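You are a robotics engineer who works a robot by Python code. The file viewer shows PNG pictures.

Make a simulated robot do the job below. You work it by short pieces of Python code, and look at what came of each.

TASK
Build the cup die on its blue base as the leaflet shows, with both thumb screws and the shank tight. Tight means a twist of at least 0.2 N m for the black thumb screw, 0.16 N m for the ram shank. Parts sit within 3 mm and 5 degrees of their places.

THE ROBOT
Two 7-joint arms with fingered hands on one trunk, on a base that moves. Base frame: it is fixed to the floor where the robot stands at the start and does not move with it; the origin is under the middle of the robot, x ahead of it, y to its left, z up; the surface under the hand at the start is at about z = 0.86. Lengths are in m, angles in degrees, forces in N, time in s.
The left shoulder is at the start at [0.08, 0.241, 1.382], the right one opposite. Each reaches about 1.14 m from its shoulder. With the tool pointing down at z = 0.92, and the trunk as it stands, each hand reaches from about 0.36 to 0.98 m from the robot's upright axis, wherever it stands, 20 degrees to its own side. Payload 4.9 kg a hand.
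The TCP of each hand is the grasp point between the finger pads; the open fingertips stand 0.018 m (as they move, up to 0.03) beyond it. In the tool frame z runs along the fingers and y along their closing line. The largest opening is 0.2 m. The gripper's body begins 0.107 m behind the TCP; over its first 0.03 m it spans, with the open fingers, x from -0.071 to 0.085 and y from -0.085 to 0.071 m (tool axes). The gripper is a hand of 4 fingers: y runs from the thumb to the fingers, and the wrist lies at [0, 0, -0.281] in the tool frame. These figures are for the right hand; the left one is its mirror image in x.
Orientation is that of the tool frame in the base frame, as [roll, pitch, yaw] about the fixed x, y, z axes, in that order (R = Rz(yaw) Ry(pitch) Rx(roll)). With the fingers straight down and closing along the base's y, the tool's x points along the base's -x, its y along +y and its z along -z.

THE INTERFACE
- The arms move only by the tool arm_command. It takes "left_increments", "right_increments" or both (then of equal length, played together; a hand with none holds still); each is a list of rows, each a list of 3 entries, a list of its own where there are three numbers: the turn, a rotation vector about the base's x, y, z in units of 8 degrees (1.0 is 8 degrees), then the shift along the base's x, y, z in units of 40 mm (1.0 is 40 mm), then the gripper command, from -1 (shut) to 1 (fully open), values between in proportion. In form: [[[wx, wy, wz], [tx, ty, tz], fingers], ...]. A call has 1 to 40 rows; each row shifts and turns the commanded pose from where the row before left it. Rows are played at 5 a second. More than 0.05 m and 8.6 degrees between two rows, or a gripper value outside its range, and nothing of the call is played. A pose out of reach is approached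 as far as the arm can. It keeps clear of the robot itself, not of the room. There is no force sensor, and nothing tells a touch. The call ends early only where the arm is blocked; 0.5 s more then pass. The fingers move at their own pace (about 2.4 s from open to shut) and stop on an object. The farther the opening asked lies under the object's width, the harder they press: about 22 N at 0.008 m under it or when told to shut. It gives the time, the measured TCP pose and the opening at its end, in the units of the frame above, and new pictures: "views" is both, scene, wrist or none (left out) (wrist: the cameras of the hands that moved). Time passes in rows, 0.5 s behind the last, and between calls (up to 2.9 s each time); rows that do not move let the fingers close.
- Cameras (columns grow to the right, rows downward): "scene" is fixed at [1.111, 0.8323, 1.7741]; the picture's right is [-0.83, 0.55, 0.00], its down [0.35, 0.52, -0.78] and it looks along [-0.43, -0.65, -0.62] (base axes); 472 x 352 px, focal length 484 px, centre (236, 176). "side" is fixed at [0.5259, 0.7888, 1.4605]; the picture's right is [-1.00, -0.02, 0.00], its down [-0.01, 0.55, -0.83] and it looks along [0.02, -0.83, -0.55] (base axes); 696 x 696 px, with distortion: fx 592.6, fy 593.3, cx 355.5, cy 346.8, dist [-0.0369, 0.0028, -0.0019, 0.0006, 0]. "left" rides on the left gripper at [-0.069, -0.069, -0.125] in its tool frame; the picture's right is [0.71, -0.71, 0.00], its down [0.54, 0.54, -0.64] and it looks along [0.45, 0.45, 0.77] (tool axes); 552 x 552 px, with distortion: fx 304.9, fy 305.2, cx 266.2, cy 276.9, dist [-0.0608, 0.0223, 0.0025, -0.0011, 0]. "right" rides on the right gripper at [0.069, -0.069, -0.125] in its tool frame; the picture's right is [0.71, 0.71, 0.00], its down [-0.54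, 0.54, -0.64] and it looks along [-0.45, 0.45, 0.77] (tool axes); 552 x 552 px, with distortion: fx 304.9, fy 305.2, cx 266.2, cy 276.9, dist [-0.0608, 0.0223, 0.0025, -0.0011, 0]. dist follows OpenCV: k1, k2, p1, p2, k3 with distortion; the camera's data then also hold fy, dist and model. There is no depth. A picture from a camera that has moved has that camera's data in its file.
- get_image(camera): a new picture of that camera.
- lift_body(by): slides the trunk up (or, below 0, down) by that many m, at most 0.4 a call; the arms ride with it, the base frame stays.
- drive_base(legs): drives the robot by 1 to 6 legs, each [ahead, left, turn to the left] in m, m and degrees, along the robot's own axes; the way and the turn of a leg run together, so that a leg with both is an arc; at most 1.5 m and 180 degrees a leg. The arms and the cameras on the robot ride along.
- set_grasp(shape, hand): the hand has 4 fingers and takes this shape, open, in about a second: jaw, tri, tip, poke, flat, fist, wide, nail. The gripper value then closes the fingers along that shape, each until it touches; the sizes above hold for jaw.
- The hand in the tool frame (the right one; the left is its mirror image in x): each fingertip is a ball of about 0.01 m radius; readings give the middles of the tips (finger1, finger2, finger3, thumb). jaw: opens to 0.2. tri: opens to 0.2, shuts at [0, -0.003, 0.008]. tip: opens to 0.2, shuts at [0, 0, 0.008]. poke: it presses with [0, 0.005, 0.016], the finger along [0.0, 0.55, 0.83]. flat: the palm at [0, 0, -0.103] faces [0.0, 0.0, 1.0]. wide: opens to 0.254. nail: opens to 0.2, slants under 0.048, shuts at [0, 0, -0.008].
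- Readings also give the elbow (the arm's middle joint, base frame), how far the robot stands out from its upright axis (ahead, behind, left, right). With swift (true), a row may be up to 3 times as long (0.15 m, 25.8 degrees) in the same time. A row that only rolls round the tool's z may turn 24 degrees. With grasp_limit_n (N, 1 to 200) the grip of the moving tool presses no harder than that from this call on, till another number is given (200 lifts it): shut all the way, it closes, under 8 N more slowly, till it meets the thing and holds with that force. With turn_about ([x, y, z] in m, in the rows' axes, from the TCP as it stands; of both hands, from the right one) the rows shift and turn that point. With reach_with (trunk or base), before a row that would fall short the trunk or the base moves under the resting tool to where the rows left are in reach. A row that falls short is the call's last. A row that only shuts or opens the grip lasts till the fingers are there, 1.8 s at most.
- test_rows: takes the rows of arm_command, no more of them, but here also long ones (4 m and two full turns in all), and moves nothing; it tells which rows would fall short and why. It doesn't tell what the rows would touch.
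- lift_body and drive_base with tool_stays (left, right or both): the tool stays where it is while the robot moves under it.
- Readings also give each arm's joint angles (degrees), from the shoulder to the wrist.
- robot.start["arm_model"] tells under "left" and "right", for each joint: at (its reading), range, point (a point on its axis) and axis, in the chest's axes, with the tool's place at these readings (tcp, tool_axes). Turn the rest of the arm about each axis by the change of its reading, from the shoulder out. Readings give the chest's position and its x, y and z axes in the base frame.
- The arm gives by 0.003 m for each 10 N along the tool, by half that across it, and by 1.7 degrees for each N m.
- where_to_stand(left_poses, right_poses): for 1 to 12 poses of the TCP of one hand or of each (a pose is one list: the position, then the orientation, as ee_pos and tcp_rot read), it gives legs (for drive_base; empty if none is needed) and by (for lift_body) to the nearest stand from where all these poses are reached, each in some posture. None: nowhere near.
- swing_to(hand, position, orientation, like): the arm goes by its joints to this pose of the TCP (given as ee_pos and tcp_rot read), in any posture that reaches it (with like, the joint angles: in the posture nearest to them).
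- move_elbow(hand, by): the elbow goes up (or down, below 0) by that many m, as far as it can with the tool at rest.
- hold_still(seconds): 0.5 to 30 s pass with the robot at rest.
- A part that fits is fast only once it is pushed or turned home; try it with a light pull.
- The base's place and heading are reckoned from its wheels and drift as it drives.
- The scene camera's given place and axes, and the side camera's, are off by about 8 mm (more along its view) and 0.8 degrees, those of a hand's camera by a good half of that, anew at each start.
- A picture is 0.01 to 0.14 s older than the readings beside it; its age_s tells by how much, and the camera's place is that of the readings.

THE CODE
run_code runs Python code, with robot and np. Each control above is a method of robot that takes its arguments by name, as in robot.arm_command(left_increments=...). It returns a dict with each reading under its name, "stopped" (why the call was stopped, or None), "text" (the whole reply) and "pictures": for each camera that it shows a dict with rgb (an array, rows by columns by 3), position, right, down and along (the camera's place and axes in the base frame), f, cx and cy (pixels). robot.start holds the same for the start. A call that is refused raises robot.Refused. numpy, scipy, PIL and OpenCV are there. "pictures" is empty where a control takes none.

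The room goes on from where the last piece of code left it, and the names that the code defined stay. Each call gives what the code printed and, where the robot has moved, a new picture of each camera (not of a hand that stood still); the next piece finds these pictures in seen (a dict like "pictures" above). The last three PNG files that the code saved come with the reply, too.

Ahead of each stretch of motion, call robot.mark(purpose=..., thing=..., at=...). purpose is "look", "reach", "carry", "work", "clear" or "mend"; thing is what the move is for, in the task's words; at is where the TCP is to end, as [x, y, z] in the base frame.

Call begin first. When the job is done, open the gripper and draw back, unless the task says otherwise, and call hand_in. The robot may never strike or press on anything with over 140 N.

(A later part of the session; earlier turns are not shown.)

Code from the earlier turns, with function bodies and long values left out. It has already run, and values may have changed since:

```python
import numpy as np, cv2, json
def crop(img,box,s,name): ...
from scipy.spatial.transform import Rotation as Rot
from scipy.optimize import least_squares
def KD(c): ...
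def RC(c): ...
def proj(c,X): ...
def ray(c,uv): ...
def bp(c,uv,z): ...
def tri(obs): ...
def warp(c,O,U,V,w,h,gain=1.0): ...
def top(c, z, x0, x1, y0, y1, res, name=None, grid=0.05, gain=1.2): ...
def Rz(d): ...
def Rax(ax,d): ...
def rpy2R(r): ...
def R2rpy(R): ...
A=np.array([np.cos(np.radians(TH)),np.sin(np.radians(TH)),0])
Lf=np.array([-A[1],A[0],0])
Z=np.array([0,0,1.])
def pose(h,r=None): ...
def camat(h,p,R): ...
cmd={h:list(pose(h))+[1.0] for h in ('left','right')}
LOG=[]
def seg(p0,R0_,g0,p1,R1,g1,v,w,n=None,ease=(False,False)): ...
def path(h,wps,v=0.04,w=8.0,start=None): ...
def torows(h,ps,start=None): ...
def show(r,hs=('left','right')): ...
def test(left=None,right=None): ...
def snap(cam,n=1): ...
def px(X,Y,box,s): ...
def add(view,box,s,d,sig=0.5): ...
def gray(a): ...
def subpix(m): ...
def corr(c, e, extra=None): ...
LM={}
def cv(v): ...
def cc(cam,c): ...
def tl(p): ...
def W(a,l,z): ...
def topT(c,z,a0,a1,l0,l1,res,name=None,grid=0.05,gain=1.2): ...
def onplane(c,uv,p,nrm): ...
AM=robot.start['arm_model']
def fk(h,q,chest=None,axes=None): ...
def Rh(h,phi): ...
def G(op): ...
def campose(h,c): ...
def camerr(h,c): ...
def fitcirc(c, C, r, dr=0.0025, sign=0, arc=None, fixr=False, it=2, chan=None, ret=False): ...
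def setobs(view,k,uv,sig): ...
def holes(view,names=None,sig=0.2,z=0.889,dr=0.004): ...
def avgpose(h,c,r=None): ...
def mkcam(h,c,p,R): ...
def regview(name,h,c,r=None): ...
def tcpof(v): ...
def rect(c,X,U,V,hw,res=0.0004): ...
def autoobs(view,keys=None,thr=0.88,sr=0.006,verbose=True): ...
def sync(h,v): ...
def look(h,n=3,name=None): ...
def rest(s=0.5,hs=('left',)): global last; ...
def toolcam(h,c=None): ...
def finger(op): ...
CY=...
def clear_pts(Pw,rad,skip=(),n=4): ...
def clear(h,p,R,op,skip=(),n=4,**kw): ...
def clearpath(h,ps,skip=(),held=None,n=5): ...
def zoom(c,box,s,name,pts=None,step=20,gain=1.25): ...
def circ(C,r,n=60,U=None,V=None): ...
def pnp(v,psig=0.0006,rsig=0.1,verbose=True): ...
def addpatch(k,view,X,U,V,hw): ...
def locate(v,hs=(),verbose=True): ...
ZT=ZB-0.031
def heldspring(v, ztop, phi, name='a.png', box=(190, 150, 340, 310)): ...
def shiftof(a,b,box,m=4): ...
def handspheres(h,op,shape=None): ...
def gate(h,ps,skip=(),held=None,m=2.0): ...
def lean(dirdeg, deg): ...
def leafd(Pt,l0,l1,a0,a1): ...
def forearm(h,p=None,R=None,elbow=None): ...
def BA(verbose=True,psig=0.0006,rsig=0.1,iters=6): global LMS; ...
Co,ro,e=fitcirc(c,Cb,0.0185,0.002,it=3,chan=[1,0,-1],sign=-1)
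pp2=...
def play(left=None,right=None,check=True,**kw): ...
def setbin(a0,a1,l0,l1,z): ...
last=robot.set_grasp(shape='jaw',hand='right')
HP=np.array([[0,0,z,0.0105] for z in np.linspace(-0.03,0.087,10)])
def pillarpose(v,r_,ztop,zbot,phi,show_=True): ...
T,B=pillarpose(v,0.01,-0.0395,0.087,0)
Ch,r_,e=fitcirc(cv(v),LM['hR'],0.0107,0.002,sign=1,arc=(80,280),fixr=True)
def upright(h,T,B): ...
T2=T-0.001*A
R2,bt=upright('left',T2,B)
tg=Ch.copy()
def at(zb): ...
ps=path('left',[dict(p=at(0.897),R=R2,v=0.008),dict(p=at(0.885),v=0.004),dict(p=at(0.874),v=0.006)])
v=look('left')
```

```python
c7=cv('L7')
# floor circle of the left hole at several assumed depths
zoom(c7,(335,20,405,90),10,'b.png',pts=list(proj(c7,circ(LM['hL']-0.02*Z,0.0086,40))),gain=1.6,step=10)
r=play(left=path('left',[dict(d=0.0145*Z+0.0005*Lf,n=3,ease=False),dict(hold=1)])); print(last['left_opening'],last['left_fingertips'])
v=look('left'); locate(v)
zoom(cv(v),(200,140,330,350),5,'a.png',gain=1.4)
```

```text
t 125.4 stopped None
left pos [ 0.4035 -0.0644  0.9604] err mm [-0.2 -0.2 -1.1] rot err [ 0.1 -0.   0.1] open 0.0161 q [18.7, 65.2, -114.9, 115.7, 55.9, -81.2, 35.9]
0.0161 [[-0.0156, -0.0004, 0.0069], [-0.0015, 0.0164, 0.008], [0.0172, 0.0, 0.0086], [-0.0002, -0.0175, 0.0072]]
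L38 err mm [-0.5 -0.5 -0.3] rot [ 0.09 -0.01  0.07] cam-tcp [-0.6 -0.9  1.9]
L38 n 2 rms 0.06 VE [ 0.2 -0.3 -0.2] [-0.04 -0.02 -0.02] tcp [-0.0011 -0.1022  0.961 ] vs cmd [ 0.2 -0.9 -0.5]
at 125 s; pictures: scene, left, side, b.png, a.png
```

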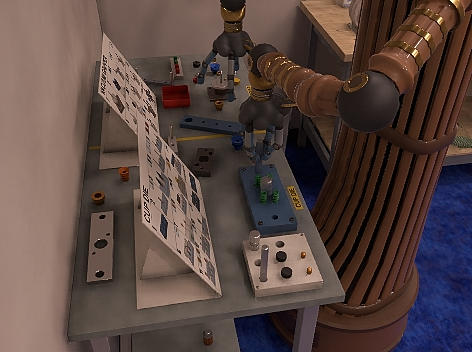

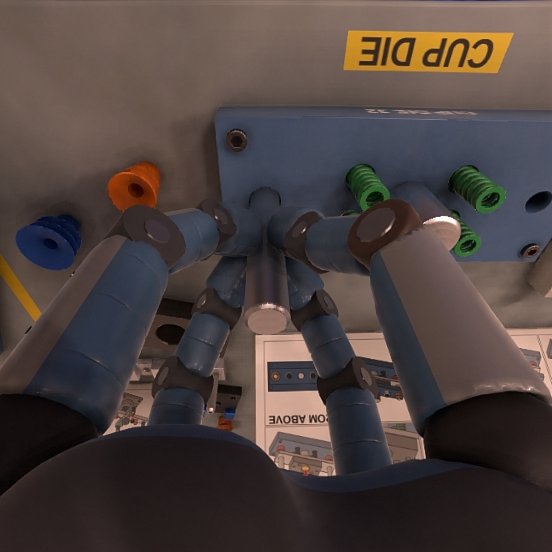

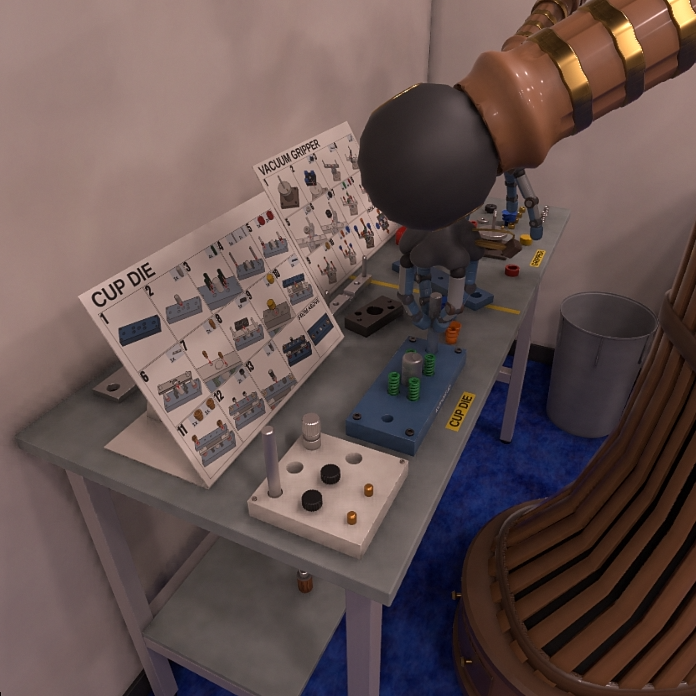

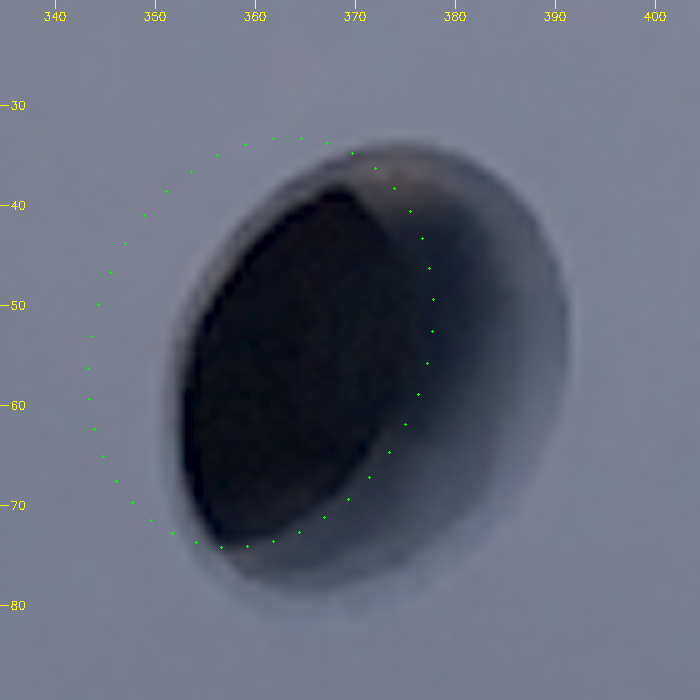

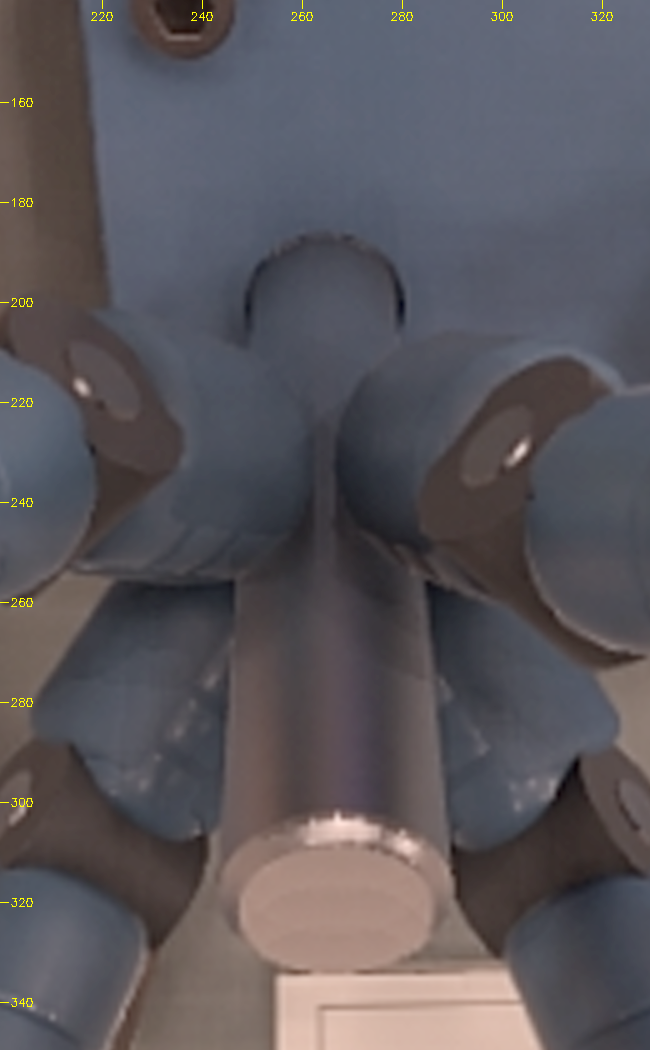

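```python
CY['pR']=(*tl(LM['hR'])[:2],0.01,ZT,0.998)
robot.mark(purpose='clear',thing='thick guide pillar',at=[*cmd['left'][0][:2],1.035])
ps=path('left',[dict(d=-0.0045*Z+0.0005*Lf,n=1,ease=False),dict(hold=1),dict(hold=1,g=G(0.04)),dict(hold=1),dict(d=0.075*Z,v=0.025,ease=False)])
gate('left',ps,['pR'],m=4)
play(left=ps,quiet=True)
tn=LM['thin']
robot.mark(purpose='reach',thing='thin guide pillar',at=[tn[0],tn[1],0.957])
ps=path('left',[dict(p=W(0.01,-0.05,1.05),R=Rh('left',0),g=G(0.038),ease=False),dict(p=W(0.07,0.27,1.05),v=0.048),dict(p=[tn[0],tn[1],1.035],v=0.025)])
gate('left',ps,m=8)
r=play(left=ps); print(last['left_opening'],last['left_fingertips'])
v=look('left'); c=cv(v)
for k in ('k1','k2'):
    C,r_,e=fitcirc(c,LM[k],0.012,0.002,sign=1,arc=(-100,100)); setobs(v,k,proj(c,C),0.5); print(k,tl(C),r_)
locate(v); c=cv(v)
C,r_,e=fitcirc(c,LM['thin']-0.002*Z,0.008,0.002,arc=(-90,90)); print('top',tl(C),2*r_)
zoom(cv(v),(100,0,440,340),3,'a.png',pts=[proj(cv(v),LM[k]) for k in LM],gain=1.2)
sd=cc('side',snap('side',4)); zoom(sd,(370,280,470,420),7,'b.png',step=10,gain=1.4,pts=list(proj(sd,circ(LM['hR']*[1,1,0]+[0,0,0.997],0.009,24))))
```

```text
clear [(32.2, 'sp_fr'), (32.3, 'sp_br'), (45.8, 'base'), (51.5, 'or2'), (54.6, 'punch')]
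clear [(21.5, 'pR'), (27.4, 'thin'), (92.4, 'punch'), (96.1, 'shank'), (97.1, 'sp_fr')]
t 131.3 stopped None
left pos [0.6368 0.2633 1.0345] err mm [ 0.8 -1.4 -0.5] rot err [-0.1 -0.1  0.3] open 0.0392 q [52.2, 81.1, -110.7, 104.2, 75.4, -72.4, -13.3]
0.0392 [[-0.0277, -0.0003, 0.0081], [-0.0001, 0.0277, 0.008], [0.0301, 0.0, 0.0076], [0.0004, -0.029, 0.0082]]
L39 err mm [ 0.3 -1.6 -0.9] rot [ 0.   -0.09  0.27] cam-tcp [-1.2 -0.5 -1.1]
k1 [0.0197 0.2934 0.9058] 0.0127025091121291
k2 [0.0196 0.2433 0.9058] 0.012671808266013114
L39 n 3 rms 0.18 VE [-0.1  0.7  0. ] [0.08 0.01 0.01] tcp [0.0742 0.2938 1.0341] vs cmd [ 0.5 -0.6 -0.9]
top [0.0748 0.2944 0.9943] 0.016199334500065457
at 131 s; pictures: scene, left, side, a.png, b.png
```

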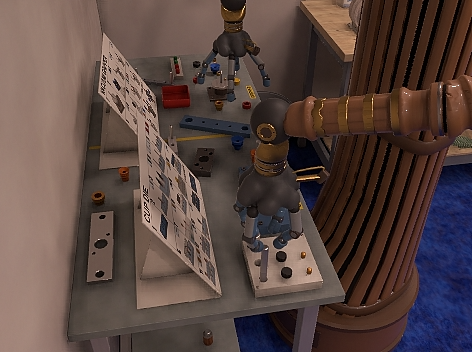

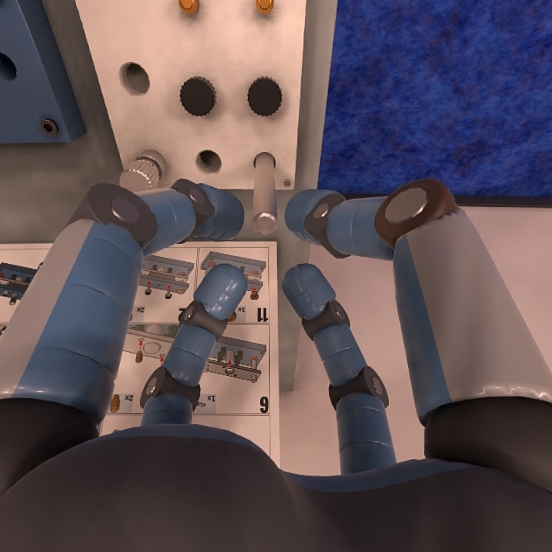

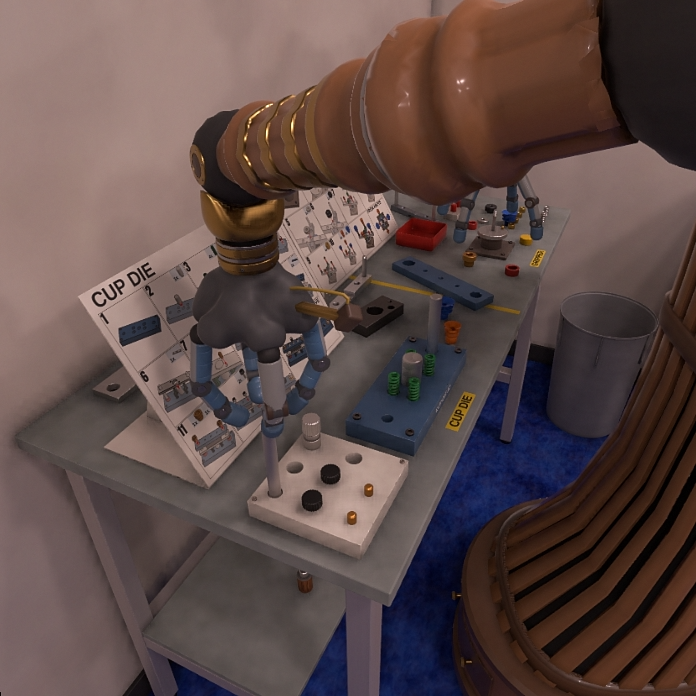

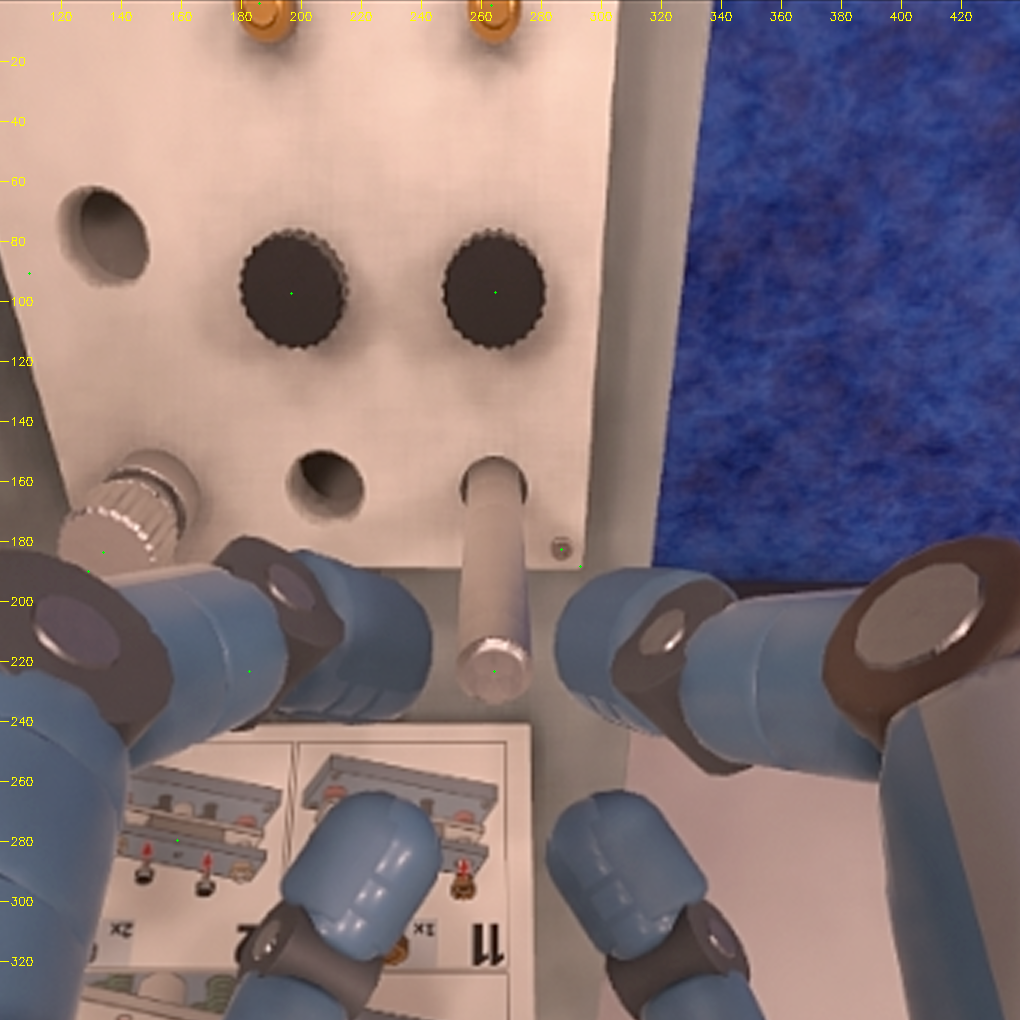

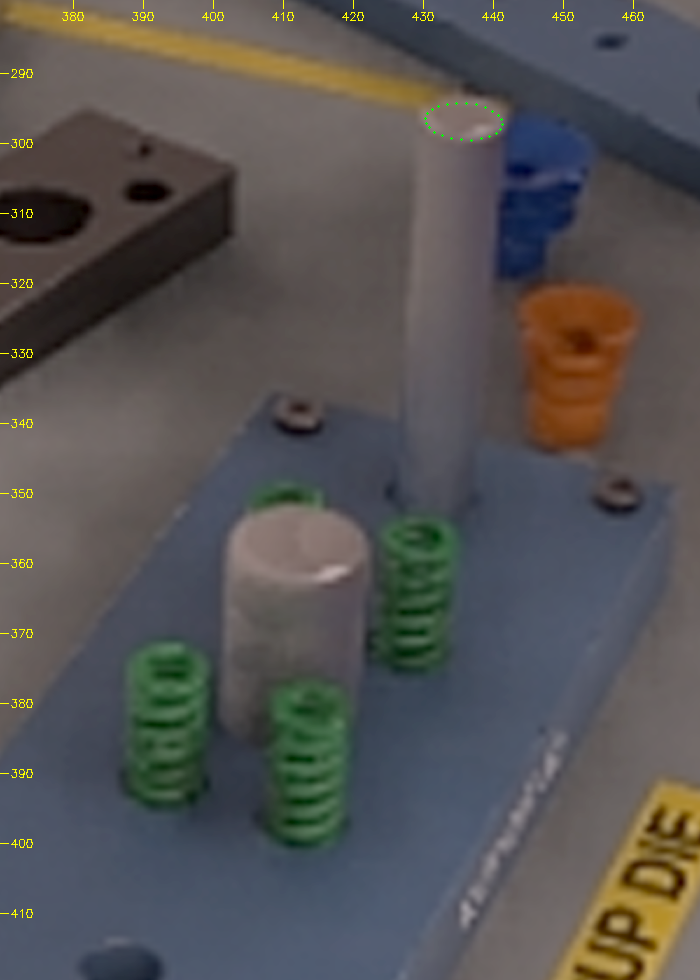

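```python
sync('left',v)
ps=path('left',[dict(p=W(0.0738,0.2941,1.0),R=Rh('left',0),v=0.02),dict(p=W(0.0738,0.2941,0.957),v=0.02)])
gate('left',ps,['thin'],m=4)
ps+=[(ps[-1][0],ps[-1][1],-1.0)]*2
r=play(left=ps); print(last['left_opening'],last['left_fingertips'])
assert 0.006<last['left_opening']<0.018
h_=LM['hL']; del CY['thin']
robot.mark(purpose='carry',thing='thin guide pillar',at=[h_[0],h_[1],0.957])
ps=path('left',[dict(d=0.035*Z,v=0.014),dict(d=0.03*Z-0.008*Lf-0.008*A,v=0.03),dict(p=W(0.03,0.24,1.03)),dict(p=W(0.003,0.12,1.02),v=0.045),dict(p=[h_[0],h_[1],1.0],v=0.02)])
sv=cmd['left']; cmd['left']=list(ps[4]); gate('left',ps[5:],held=HP,m=4); cmd['left']=sv
r=play(left=ps); print(last['left_opening'],last['left_fingertips'])
v=look('left'); locate(v)
T,B=pillarpose(v,0.0082,-0.0395,0.087,0)
c=cv(v); Ch,r_,e,pp=fitcirc(c,LM['hL'],0.0088,0.002,sign=1,arc=(80,280),ret=True); print('hole',tl(Ch),r_,e,tl(LM['hL']))
sd=cc('side',snap('side',4))
zoom(sd,(355,310,425,430),8,'b.png',pts=list(proj(sd,circ(B,0.008,30)))+list(proj(sd,circ(T,0.007,30))),step=10,gain=1.5)
```

```text
clear [(41.2, 'k1'), (44.0, 'k2'), (48.5, 'tray'), (60.6, 'shank'), (78.0, 'table')]
t 135.0 stopped None
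left pos [0.6368 0.2648 0.9568] err mm [ 0.8  0.4 -0.2] rot err [ 0.1 -0.1 -0.2] open 0.0096 q [50.8, 75.1, -115.0, 97.8, 70.3, -68.3, -15.5]
0.0096 [[-0.0155, 0.0001, 0.0079], [0.001, 0.0166, 0.0081], [0.014, 0.0, 0.0072], [0.0, -0.0131, 0.0082]]
clear [(10.2, 'base'), (26.4, 'k2'), (27.0, 'tray'), (31.2, 'shank'), (32.3, 'k1')]
t 138.3 stopped None
left pos [0.4876 0.1177 0.9995] err mm [ 0.4 -0.1 -0.5] rot err [-0.1  0.3 -0.1] open 0.0096 q [44.5, 73.6, -116.8, 121.4, 61.5, -77.1, 14.5]
0.0096 [[-0.0155, 0.0001, 0.0079], [-0.0005, 0.016, 0.0076], [0.0142, 0.0001, 0.0066], [0.0004, -0.0121, 0.0083]]
L40 err mm [-0.2 -0.3 -0.1] rot [-0.07  0.22 -0.08] cam-tcp [-1.4 -0.4  1. ]
L40 n 3 rms 0.04 VE [0.6 0.1 0.1] [ 0.   -0.08  0.05] tcp [-0.0002  0.0991  1.    ] vs cmd [0.6 0.1 0. ]
top [0.0006 0.0962 1.0395] 0.11 bottom [0.0012 0.0993 0.913 ] 0.11 tool [ -1.6   2.6 -39.5] [ 1.5  0.8 87. ]
hole [-0.0009  0.099   0.8915] 0.00861362747786357 8.863686873994848e-05 [-0.0008  0.099   0.8915]
at 138 s; pictures: scene, left, side, a.png, b.png
```

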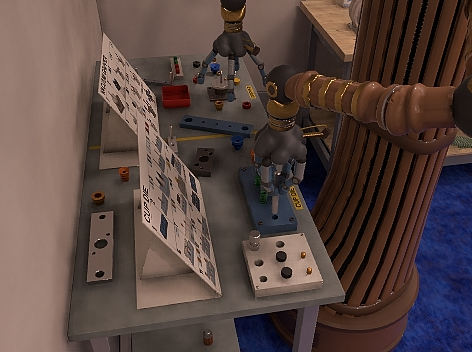

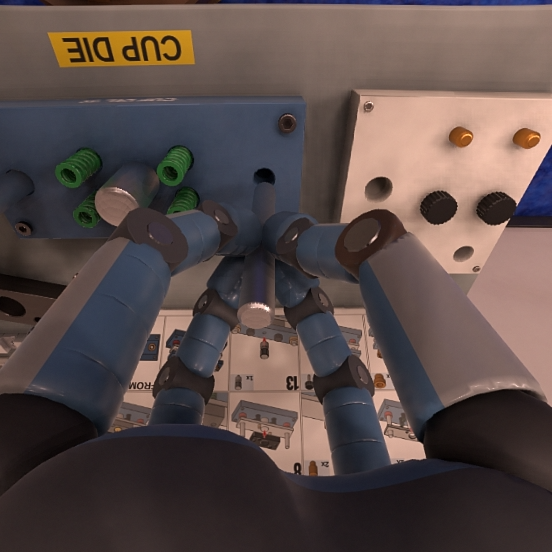

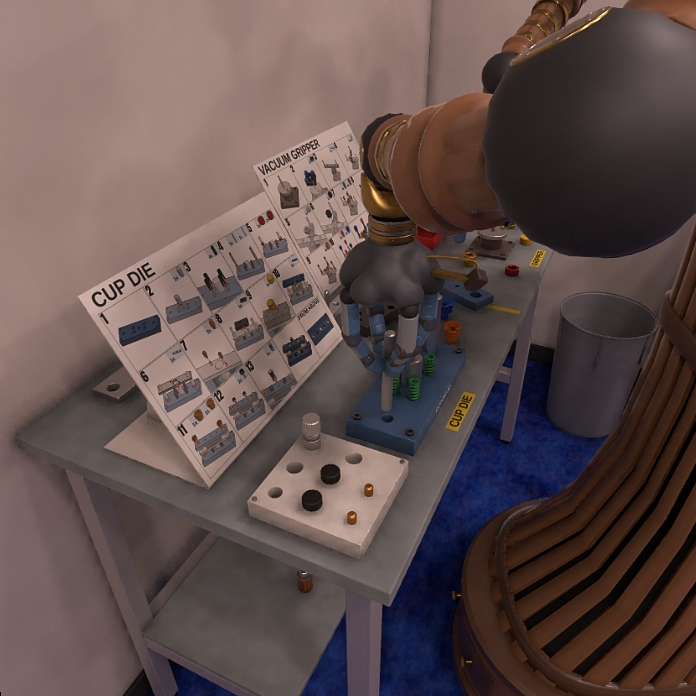

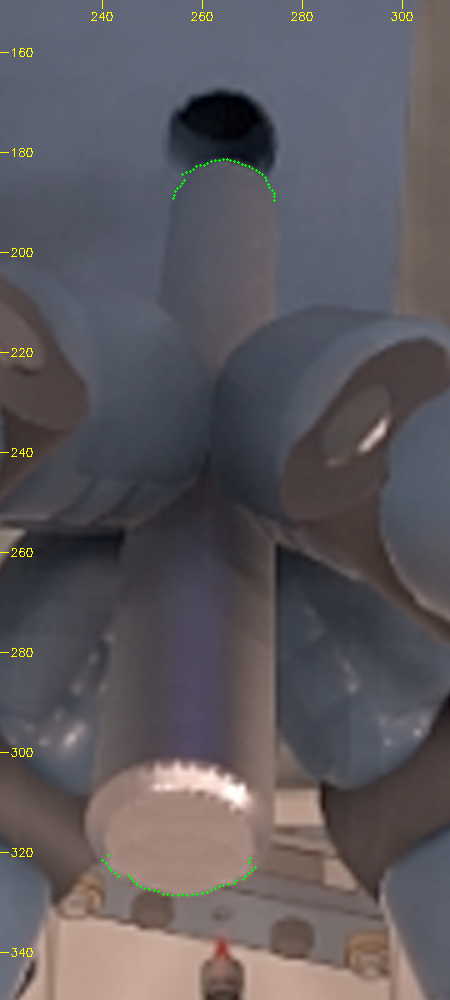

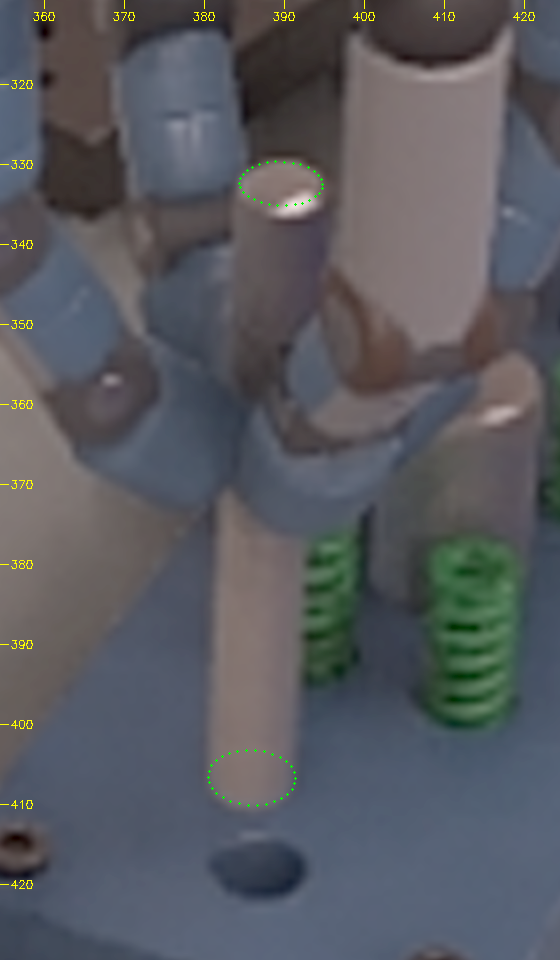

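```python
sync('left',v)
B2_=B-0.0004*A; R2,bt=upright('left',T-0.0004*A,B2_); tg=Ch.copy()
ps=path('left',[dict(p=at(0.897),R=R2,v=0.007),dict(p=at(0.885),v=0.004),dict(p=at(0.869),v=0.006)])
gate('left',ps,m=4)
r=play(left=ps); print(last['left_opening'],last['left_fingertips'])
v=look('left'); locate(v)
T,_=pillarpose(v,0.0082,-0.0395,0.087,0)
```

```text
clear [(39.9, 'sp_fl'), (40.1, 'sp_bl'), (44.7, 'base'), (62.3, 'punch'), (65.9, 'shank')]
t 141.2 stopped None
left pos [0.4876 0.1194 0.959 ] err mm [ 0.3 -0.4  3. ] rot err [ 0.3  0.  -0.1] open 0.0097 q [45.0, 70.6, -119.5, 117.4, 59.3, -74.1, 11.9]
0.0097 [[-0.0155, 0.0001, 0.0079], [-0.0005, 0.016, 0.0076], [0.0142, 0.0001, 0.0066], [0.0004, -0.0121, 0.0083]]
L41 err mm [ 0.  -0.9  3.7] rot [ 0.3   0.04 -0.09] cam-tcp [-0.6 -1.4  1.7]
L41 n 3 rms 0.05 VE [ 0.1 -0.1 -0.4] [0.01 0.04 0.05] tcp [-0.0011  0.1     0.9593] vs cmd [ 0.5 -0.8  3.3]
top [0.0004 0.0976 0.9987] 0.05 bottom [-0.0026  0.0971  0.8723] 0.21 tool [ -1.6   3.  -39.4] [-1.1  0.2 87. ]
at 141 s; pictures: scene, left, side, a.png
```

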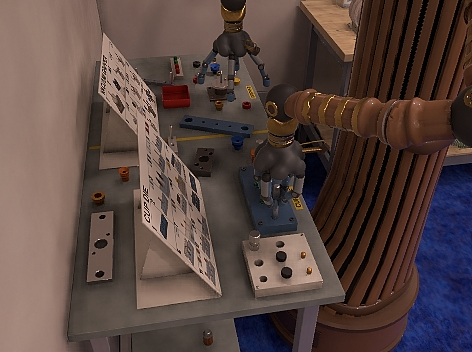

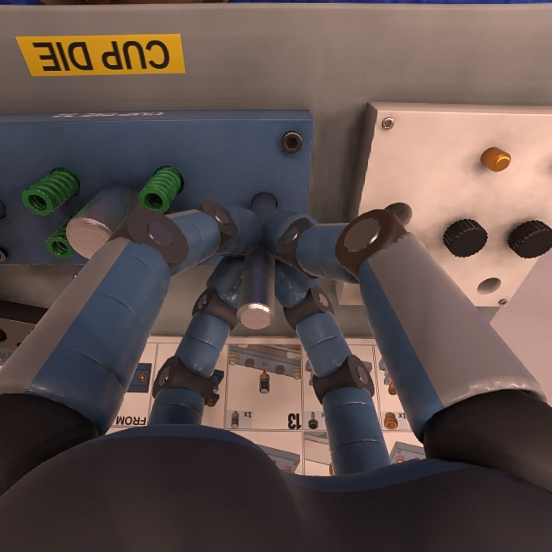

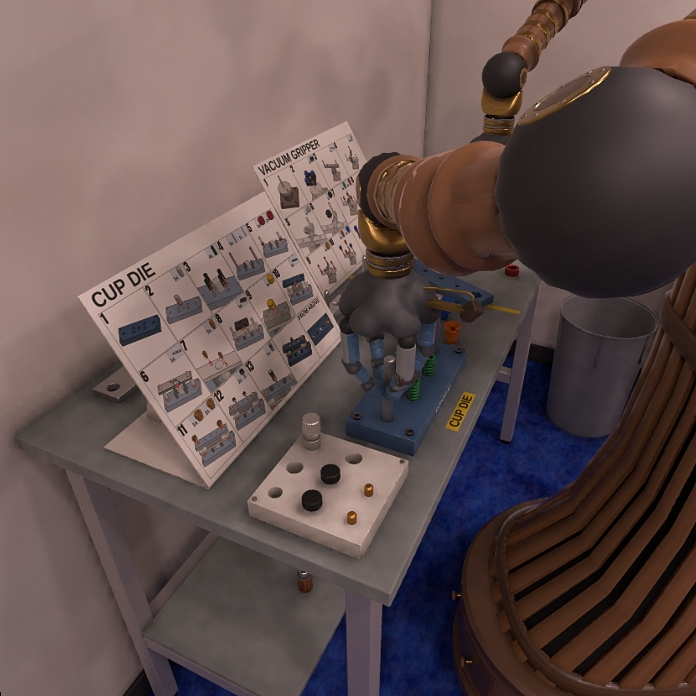

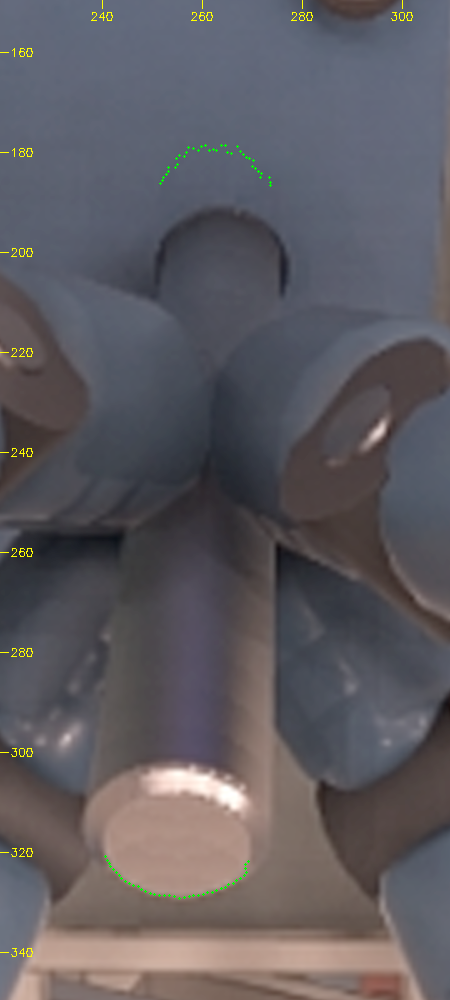

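```python
CY['pL']=(*tl(LM['hL'])[:2],0.008,ZT,0.998)
robot.mark(purpose='clear',thing='thin guide pillar',at=[*cmd['left'][0][:2],1.035])
ps=path('left',[dict(d=0.002*Z+0.0005*Lf,n=1,ease=False),dict(hold=1,g=G(0.038)),dict(hold=1),dict(d=0.078*Z,v=0.025,ease=False)])
gate('left',ps,['pL'],m=4)
play(left=ps,quiet=True)
c1=LM['C1']
robot.mark(purpose='reach',thing='red collar',at=[c1[0],c1[1],0.8815])
pl=path('left',[dict(p=W(-0.01,0.16,1.045),R=Rh('left',-25),g=G(0.07),ease=False),dict(p=W(-0.035,0.28,1.03),R=Rh('left',-90),g=G(0.12))])
pr=path('right',[dict(p=[c1[0],c1[1],0.945],R=Rh('right',-35),g=G(0.056),n=11)])
gate('left',pl,m=8); gate('right',pr,m=8)
r=play(left=pl,right=pr); print(last['right_opening'],last['right_fingertips'])
vl=look('left'); locate(vl)
v=look('right'); c=cv(v); RED=[2,-1,-1]
Co,ro,e,pp=fitcirc(c,LM['C1'],0.017,0.003,chan=RED,sign=-1,arc=(-125,55),ret=True,it=3); print('outer',tl(Co),2*ro,e)
Ci,ri,e,pp2=fitcirc(c,LM['C1'],0.011,0.003,chan=[1,0,0],sign=1,ret=True,it=3); print('bore',tl(Ci),2*ri,e)
zoom(c,(170,100,370,300),5,'a.png',pts=list(pp)+list(pp2)+list(proj(c,circ(Ci*[1,1,0]+[0,0,ZT],ro,40))),gain=1.3)
zoom(cv(vl),(150,200,400,440),4,'b.png',pts=[proj(cv(vl),LM[k]*[1,1,0]+[0,0,0.998]) for k in ('hL','hR')],gain=1.3)
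```

```text
clear [(34.3, 'sp_bl'), (34.6, 'sp_fl'), (45.7, 'base'), (57.9, 'punch'), (59.2, 'shank')]
clear [(24.2, 'pL'), (87.9, 'shank'), (101.7, 'sp_bl'), (104.2, 'sp_fl'), (104.7, 'punch')]
clear [(50.0, 'C1'), (52.1, 'B2'), (59.5, 'gr'), (64.7, 'grpin'), (65.0, 'grbase')]
Traceback (most recent call last):
  File "code66", line 12, in <module>
    r=play(left=pl,right=pr); print(last['right_opening'],last['right_fingertips'])
  File "code50", line 11, in play
    assert 'every row is in reach' in t['text'],t['text']
           ^^^^^^^^^^^^^^^^^^^^^^^^^^^^^^^^^^^^
AssertionError: right hand would fall short: row 9, 10, 11, 12, 14 (row 9: joint 1, 3 at its end (1 is at the shoulder); short by 0.006 m and 1.0 degrees; another posture of the arm reaches the last pose; with reach_with the robot looks for a place from which the rows are in reach)
left fingertips at the last pose, as now bent (base frame): [[0.521, 0.323, 1.023], [0.504, 0.286, 1.023], [0.542, 0.269, 1.022], [0.559, 0.306, 1.023]]
right fingertips at the last pose, as now bent (base frame): [[0.218, -0.318, 0.937], [0.298, -0.452, 0.936], [0.164, -0.531, 0.936], [0.084, -0.398, 0.937]]
at 144 s; pictures: scene, left, side
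```

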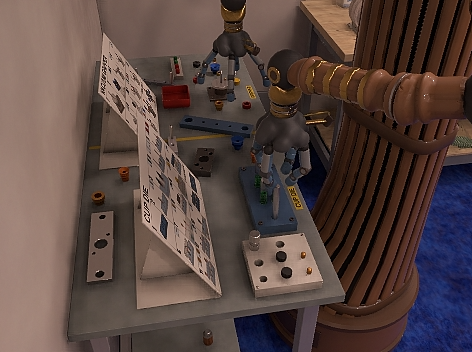

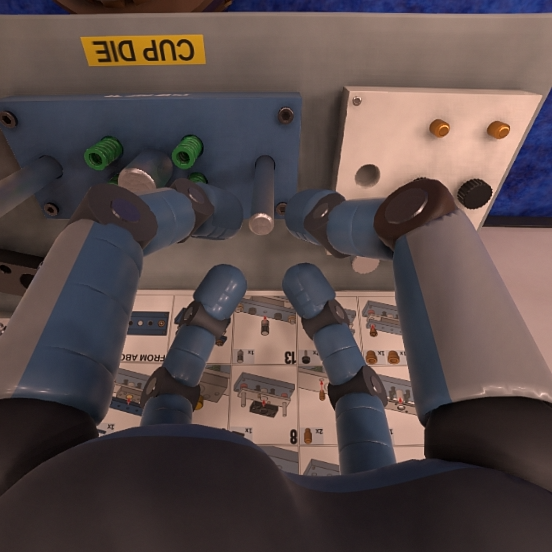

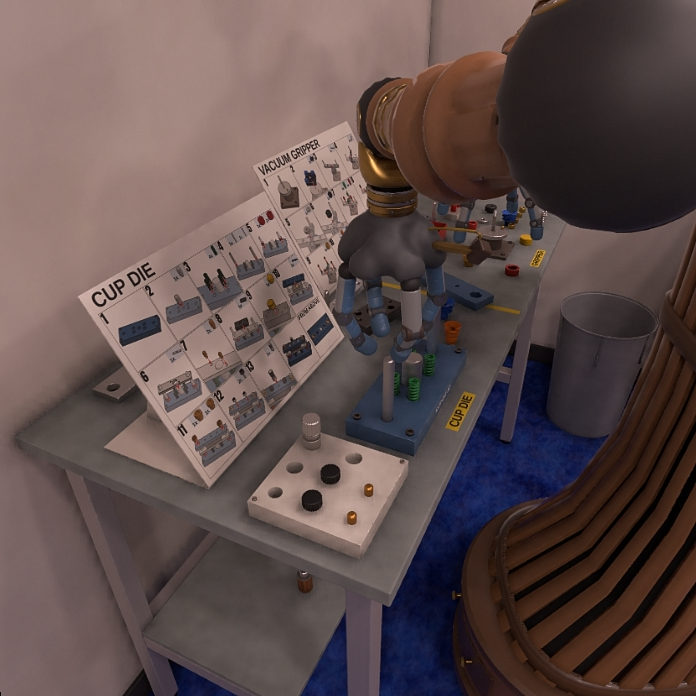

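```python
def ik(h,p,R,q0,chest=None,fix=None):
    rg=np.array(AM[h]['range'])
    def f(q):
        p1,R1,_=fk(h,q,chest); e=[*(p1-p)*100,*Rot.from_matrix(R1@R.T).as_rotvec()*30]
        e+=list((q-q0)*1e-4)
        if fix: e.append((q[fix[0]]-fix[1])*0.1)
        return e
    s=least_squares(f,np.clip(q0,rg[:,0]+.01,rg[:,1]-.01),bounds=(rg[:,0],rg[:,1]))
    return s.x,np.linalg.norm(s.fun[:6])
print(last['right_joint angles'],last['right_elbow'],last['chest position'],last['trunk travel left (down, up)'])
q0=np.array(last['right_joint angles'])
for dz in (0,-0.08,0.1):
  ch=np.array(last['chest position'])+[0,0,dz]
  for z in (0.945,0.8815):
    print('trunk',dz,'z',z)
    for q1 in (105,90,70,50,30,0,-30):
        best=None
        for qs in (q0,np.array([q1,30,-100,130,20,-60,60.])):
            q,e=ik('right',np.array([c1[0],c1[1],z]),Rh('right',-35),qs,ch,(0,q1))
            if best is None or e<best[1]: best=(q,e)
        q,e=best
        if e<0.2 and abs(q[0]-q1)<2: print('  ',np.round(q),round(e,2),fk('right',q,ch)[2][3])
```

```text
[100.3, 87.0, -140.3, 143.1, 44.9, -64.8, 93.7] [0.0259, -0.6837, 1.4812] [0.0051, -0.0023, 1.5372] [-0.554, 0.286]
trunk 0 z 0.945
trunk 0 z 0.8815
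trunk -0.08 z 0.945
trunk -0.08 z 0.8815
trunk 0.1 z 0.945
trunk 0.1 z 0.8815
at 144 s; pictures: none, as the robot has not moved
```

```python
rng=np.random.default_rng(0); rg=np.array(AM['right']['range'])
ch=np.array(last['chest position'])
sols=[]
for i in range(40):
    qs=rng.uniform(rg[:,0],rg[:,1]); qs[3]=130
    q,e=ik('right',np.array([c1[0],c1[1],0.8815]),Rh('right',-35),qs,ch)
    if e<0.1: sols.append(q)
for q in sorted(sols,key=lambda q:q[0]): print(np.round(q),fk('right',q,ch)[2][3])
def P6(p,R): return [*map(float,p),*map(float,R2rpy(R))]
c2=LM['C2']; pd=LM['pad']; b2=LM['B2']
for nm,x in (('C1',c1),('C2',c2),('pad',pd),('B2',b2)):
    for z in (0.945,0.8815):
        t=robot.test_rows(right_increments=torows('right',[(np.array([x[0],x[1],z]),Rh('right',-35),0)])); print(nm,z,t['text'].split('\n')[0])
t=robot.where_to_stand(right_poses=[P6([x[0],x[1],z],Rh('right',-35)) for x in (c1,c2,pd,b2) for z in (0.945,0.8815)]); print(t['text'])
```

```text
[-47. -66.  33. 131.  31. -72.  36.] [-0.1731 -0.5472  1.3226]
[-45.  49. 147. 131. 156.  87.  84.] [ 0.3182 -0.0348  1.2197]
[-45.  49. 147. 131. -24. -87. -96.] [ 0.3185 -0.0349  1.2199]
[-45.  49. 147. 131. -24. -87. -96.] [ 0.3185 -0.0349  1.2199]
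[ -38.   53.  146.  131.  -27.  -84. -102.] [ 0.3572 -0.0537  1.2404]
[-24.  61. 146. 131. 150.  77.  64.] [ 0.4295 -0.1116  1.2898]
[-22.  62. 146. 131. 150.  76.  62.] [ 0.437  -0.1202  1.2961]
[ -18.  -50.   33.  131. -156.   87. -172.] [-0.2164 -0.3614  1.2199]
[ -18.  -50.   33.  131. -156.   87. -172.] [-0.2164 -0.3613  1.2199]
[ -17.   65.  147.  131.  -31.  -73. -123.] [ 0.4585 -0.1495  1.3167]
[ -17.   65.  147.  131.  -31.  -73. -123.] [ 0.4585 -0.1495  1.3167]
[-17.  65. 147. 131. 149.  73.  57.] [ 0.4586 -0.1497  1.3168]
[-17.  65. 147. 131. 149.  73.  57.] [ 0.4586 -0.1497  1.3168]
[-17.  65. 147. 131. 149.  73.  57.] [ 0.4586 -0.1497  1.3168]
[-17.  65. 147. 131. 149.  73.  57.] [ 0.4586 -0.1497  1.3168]
[   4.  -41.   27.  131. -163.   94.  171.] [-0.1845 -0.2456  1.1733]
[   8.  -39.   26.  131. -164.   95.  168.] [-0.1751 -0.227   1.1671]
[   8.  -39.   26.  131. -164.   95.  168.] [-0.1751 -0.227   1.1671]
[ 26. -35.  18. 131.  10. -98. -25.] [-0.1272 -0.1574  1.1475]
[ 40. -33.  11. 131.   6. -99. -33.] [-0.0856 -0.1152  1.1394]
C1 0.945 right hand would fall short: row 1 (row 1: joint 1, 3 at its end (1 is at the shoulder); short by 0.035 m and 9.0 degrees; another posture of the arm reaches the last pose; with reach_with the robot looks for a place from which the rows are in reach)
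C1 0.8815 right hand would fall short: row 1 (row 1: joint 1, 3 at its end (1 is at the shoulder); short by 0.071 m and 12.0 degrees; another posture of the arm reaches the last pose; with reach_with the robot looks for a place from which the rows are in reach)
C2 0.945 every row is in reach
C2 0.8815 every row is in reach
pad 0.945 right hand would fall short: row 1 (row 1: joint 1, 3 at its end (1 is at the shoulder); short by 0.145 m and 15.0 degrees; another posture of the arm reaches the last pose; with reach_with the robot looks for a place from which the rows are in reach)
pad 0.8815 right hand would fall short: row 1 (row 1: joint 1, 3 at its end (1 is at the shoulder); short by 0.174 m and 16.0 degrees; another posture of the arm reaches the last pose; with reach_with the robot looks for a place from which the rows are in reach)
B2 0.945 every row is in reach
B2 0.8815 every row is in reach
legs: []
by: 0.0
at 144 s; pictures: scene, side
```

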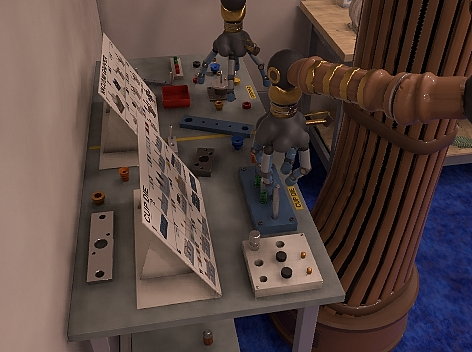

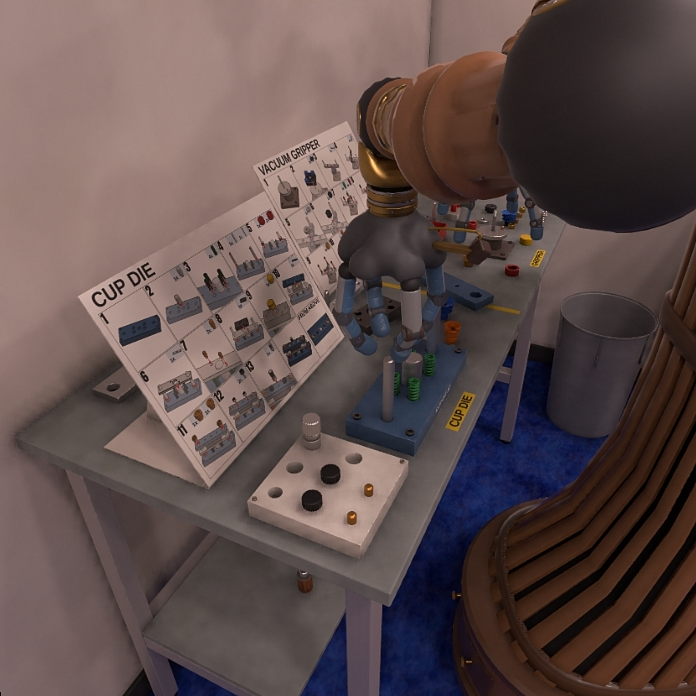

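```python
def ikm(h,p,R,chest,axes):
    # posture of the natural family that keeps farthest from the joint ends
    rg=np.array(AM[h]['range']); mid=np.array([45,80,-100,100,60,-75,0.]); sc_=np.array([62,44,47,47,100,40,400.])
    def f(q):
        p1,R1,_=fk(h,q,chest,axes); return np.concatenate([(p1-p)*300,Rot.from_matrix(R1@R.T).as_rotvec()*100,((q-mid)/sc_)**3*0.1])
    rg=rg.copy(); rg[6]=[-400,400]
    s=least_squares(f,[50,80,-110,110,65,-75,30.],bounds=(rg[:,0],rg[:,1]))
    m=np.minimum(s.x-rg[:,0],rg[:,1]-s.x); 
    return s.x,np.linalg.norm(s.fun[:3])/0.3,m[:6].min()
T_=[('right','C1',(-0.047,-0.518,0.88),0),('right','C1h',(-0.047,-0.518,0.96),0),('right','pad',(-0.04,-0.70,0.88),0),('right','padh',(-0.04,-0.70,0.98),0),('right','C2',(0.11,-0.745,0.88),0),('right','pL',(0,0.1,1.04),0),('right','pLlow',(0,0.1,0.91),0),('right','mid',(0,-0.25,1.06),0),
    ('left','plate',(0.45,0.10,0.875),7),('left','plateh',(0.43,0.10,1.17),0),('left','B1',(0.462,-0.073,0.885),16),('left','cen',(0,0,1.08),0),('left','cenL',(0,0.05,1.06),0),('left','d1',(-0.035,0.294,0.9),0),('left','d1h',(-0.035,0.294,1.03),0),('left','pR',(0,-0.1,1.05),0)]
for turn in (-12,-18,-24):
    ax=Rz(turn); ch=np.array([0.004,0,1.536])
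    out=[]
    for h,nm,x,ln in T_:
        q,e,m=ikm(h,W(*x),lean(180,ln)@Rh(h,0),ch,ax); out.append('%s:%.0f/%.0f'%(nm,e,m))
    print(turn,' '.join(out))
```

```text
-12 C1:0/0 C1h:0/4 pad:0/0 padh:0/1 C2:0/11 pL:0/26 pLlow:0/36 mid:0/7 plate:9/9 plateh:0/30 B1:0/26 cen:0/13 cenL:0/14 d1:0/20 d1h:0/23 pR:0/18
-18 C1:0/4 C1h:0/8 pad:0/6 padh:0/7 C2:0/18 pL:0/26 pLlow:0/35 mid:0/11 plate:0/26 plateh:0/30 B1:0/41 cen:0/9 cenL:0/11 d1:0/16 d1h:0/20 pR:0/15
-24 C1:0/8 C1h:0/12 pad:0/10 padh:0/13 C2:0/23 pL:0/26 pLlow:0/35 mid:0/14 plate:0/40 plateh:0/31 B1:0/50 cen:0/6 cenL:0/7 d1:0/11 d1h:0/15 pR:0/11
at 144 s; pictures: none, as the robot has not moved
```

```python
v0=look('left'); locate(v0); print('before',tl(tcpof(v0)[0]))
robot.mark(purpose='reach',thing='red collar',at=[c1[0],c1[1],0.8815])
last=robot.drive_base(legs=[[0,0,-21]],tool_stays='both'); LOG.append(last); print(last['text'])
show(last)
vl=look('left',4); vr=look('right',4)
```

```text
L42 err mm [-0.4 -0.1  1.8] rot [ 0.26  0.05 -0.07] cam-tcp [-2.1 -0.7 -0.8]
L42 n 4 rms 0.03 VE [0.2 0.2 0.1] [ 0.01 -0.03  0.05] tcp [-0.0017  0.1014  1.0379] vs cmd [-0.2  0.   1.9]
before [-0.0017  0.1014  1.0379]
time: 148.0
left_ee_pos: [0.4885, 0.1163, 1.0378]
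left_tcp_rot: [179.0, 1.5, 20.2]
left_opening: 0.038
left_shape: jaw
left_fingertips: [[-0.029, 0.0003, 0.0083], [-0.0004, 0.0288, 0.0087], [0.0293, 0.0003, 0.0086], [-0.0001, -0.0286, 0.0078]]
left_joint angles: [74.1, 80.4, -122.1, 136.3, 60.3, -74.7, 20.2]
left_elbow: [0.4537, 0.5206, 1.4412]
right_ee_pos: [0.26, -0.4064, 0.9987]
right_tcp_rot: [-179.7, -0.2, 50.1]
right_opening: 0.1997
right_shape: jaw
right_fingertips: [[0.1101, 0.0009, 0.0082], [-0.0001, 0.1098, 0.0074], [-0.1098, -0.0001, 0.0079], [-0.0002, -0.1094, 0.0084]]
right_joint angles: [73.1, 78.1, -128.4, 136.0, 52.9, -74.1, 90.8]
right_elbow: [-0.0148, -0.6867, 1.4193]
trunk travel left (down, up): [-0.554, 0.286]
robot x, y, heading: [0.0009, 0.0015, -21.3]
stands out: [0.507, 0.3, 0.726, 0.719]
chest position: [0.0051, -0.0018, 1.5367]
chest axes: [[0.931, -0.365, -0.0028], [0.365, 0.931, 0.0], [0.0026, -0.001, 1.0]]
t 148.0 stopped None
left pos [0.4885 0.1163 1.0378] err mm [ 1.  -4.   1.8] rot err [-0.2  0.1 -0.3] open 0.038 q [74.1, 80.4, -122.1, 136.3, 60.3, -74.7, 20.2]
right pos [ 0.26   -0.4064  0.9987] err mm [-1.1 -2.  -1.3] rot err [ 0.3  0.1 -0.4] open 0.1997 q [73.1, 78.1, -128.4, 136.0, 52.9, -74.1, 90.8]
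L43 err mm [ 0.6 -3.6  2.4] rot [-0.17  0.03 -0.25] cam-tcp [-0.7  0.9  1.5]
R44 err mm [-1.6 -1.  -0.7] rot [ 0.28  0.05 -0.33] cam-tcp [-1.1  2.2  1.6]
at 148 s; pictures: scene, right, side
```

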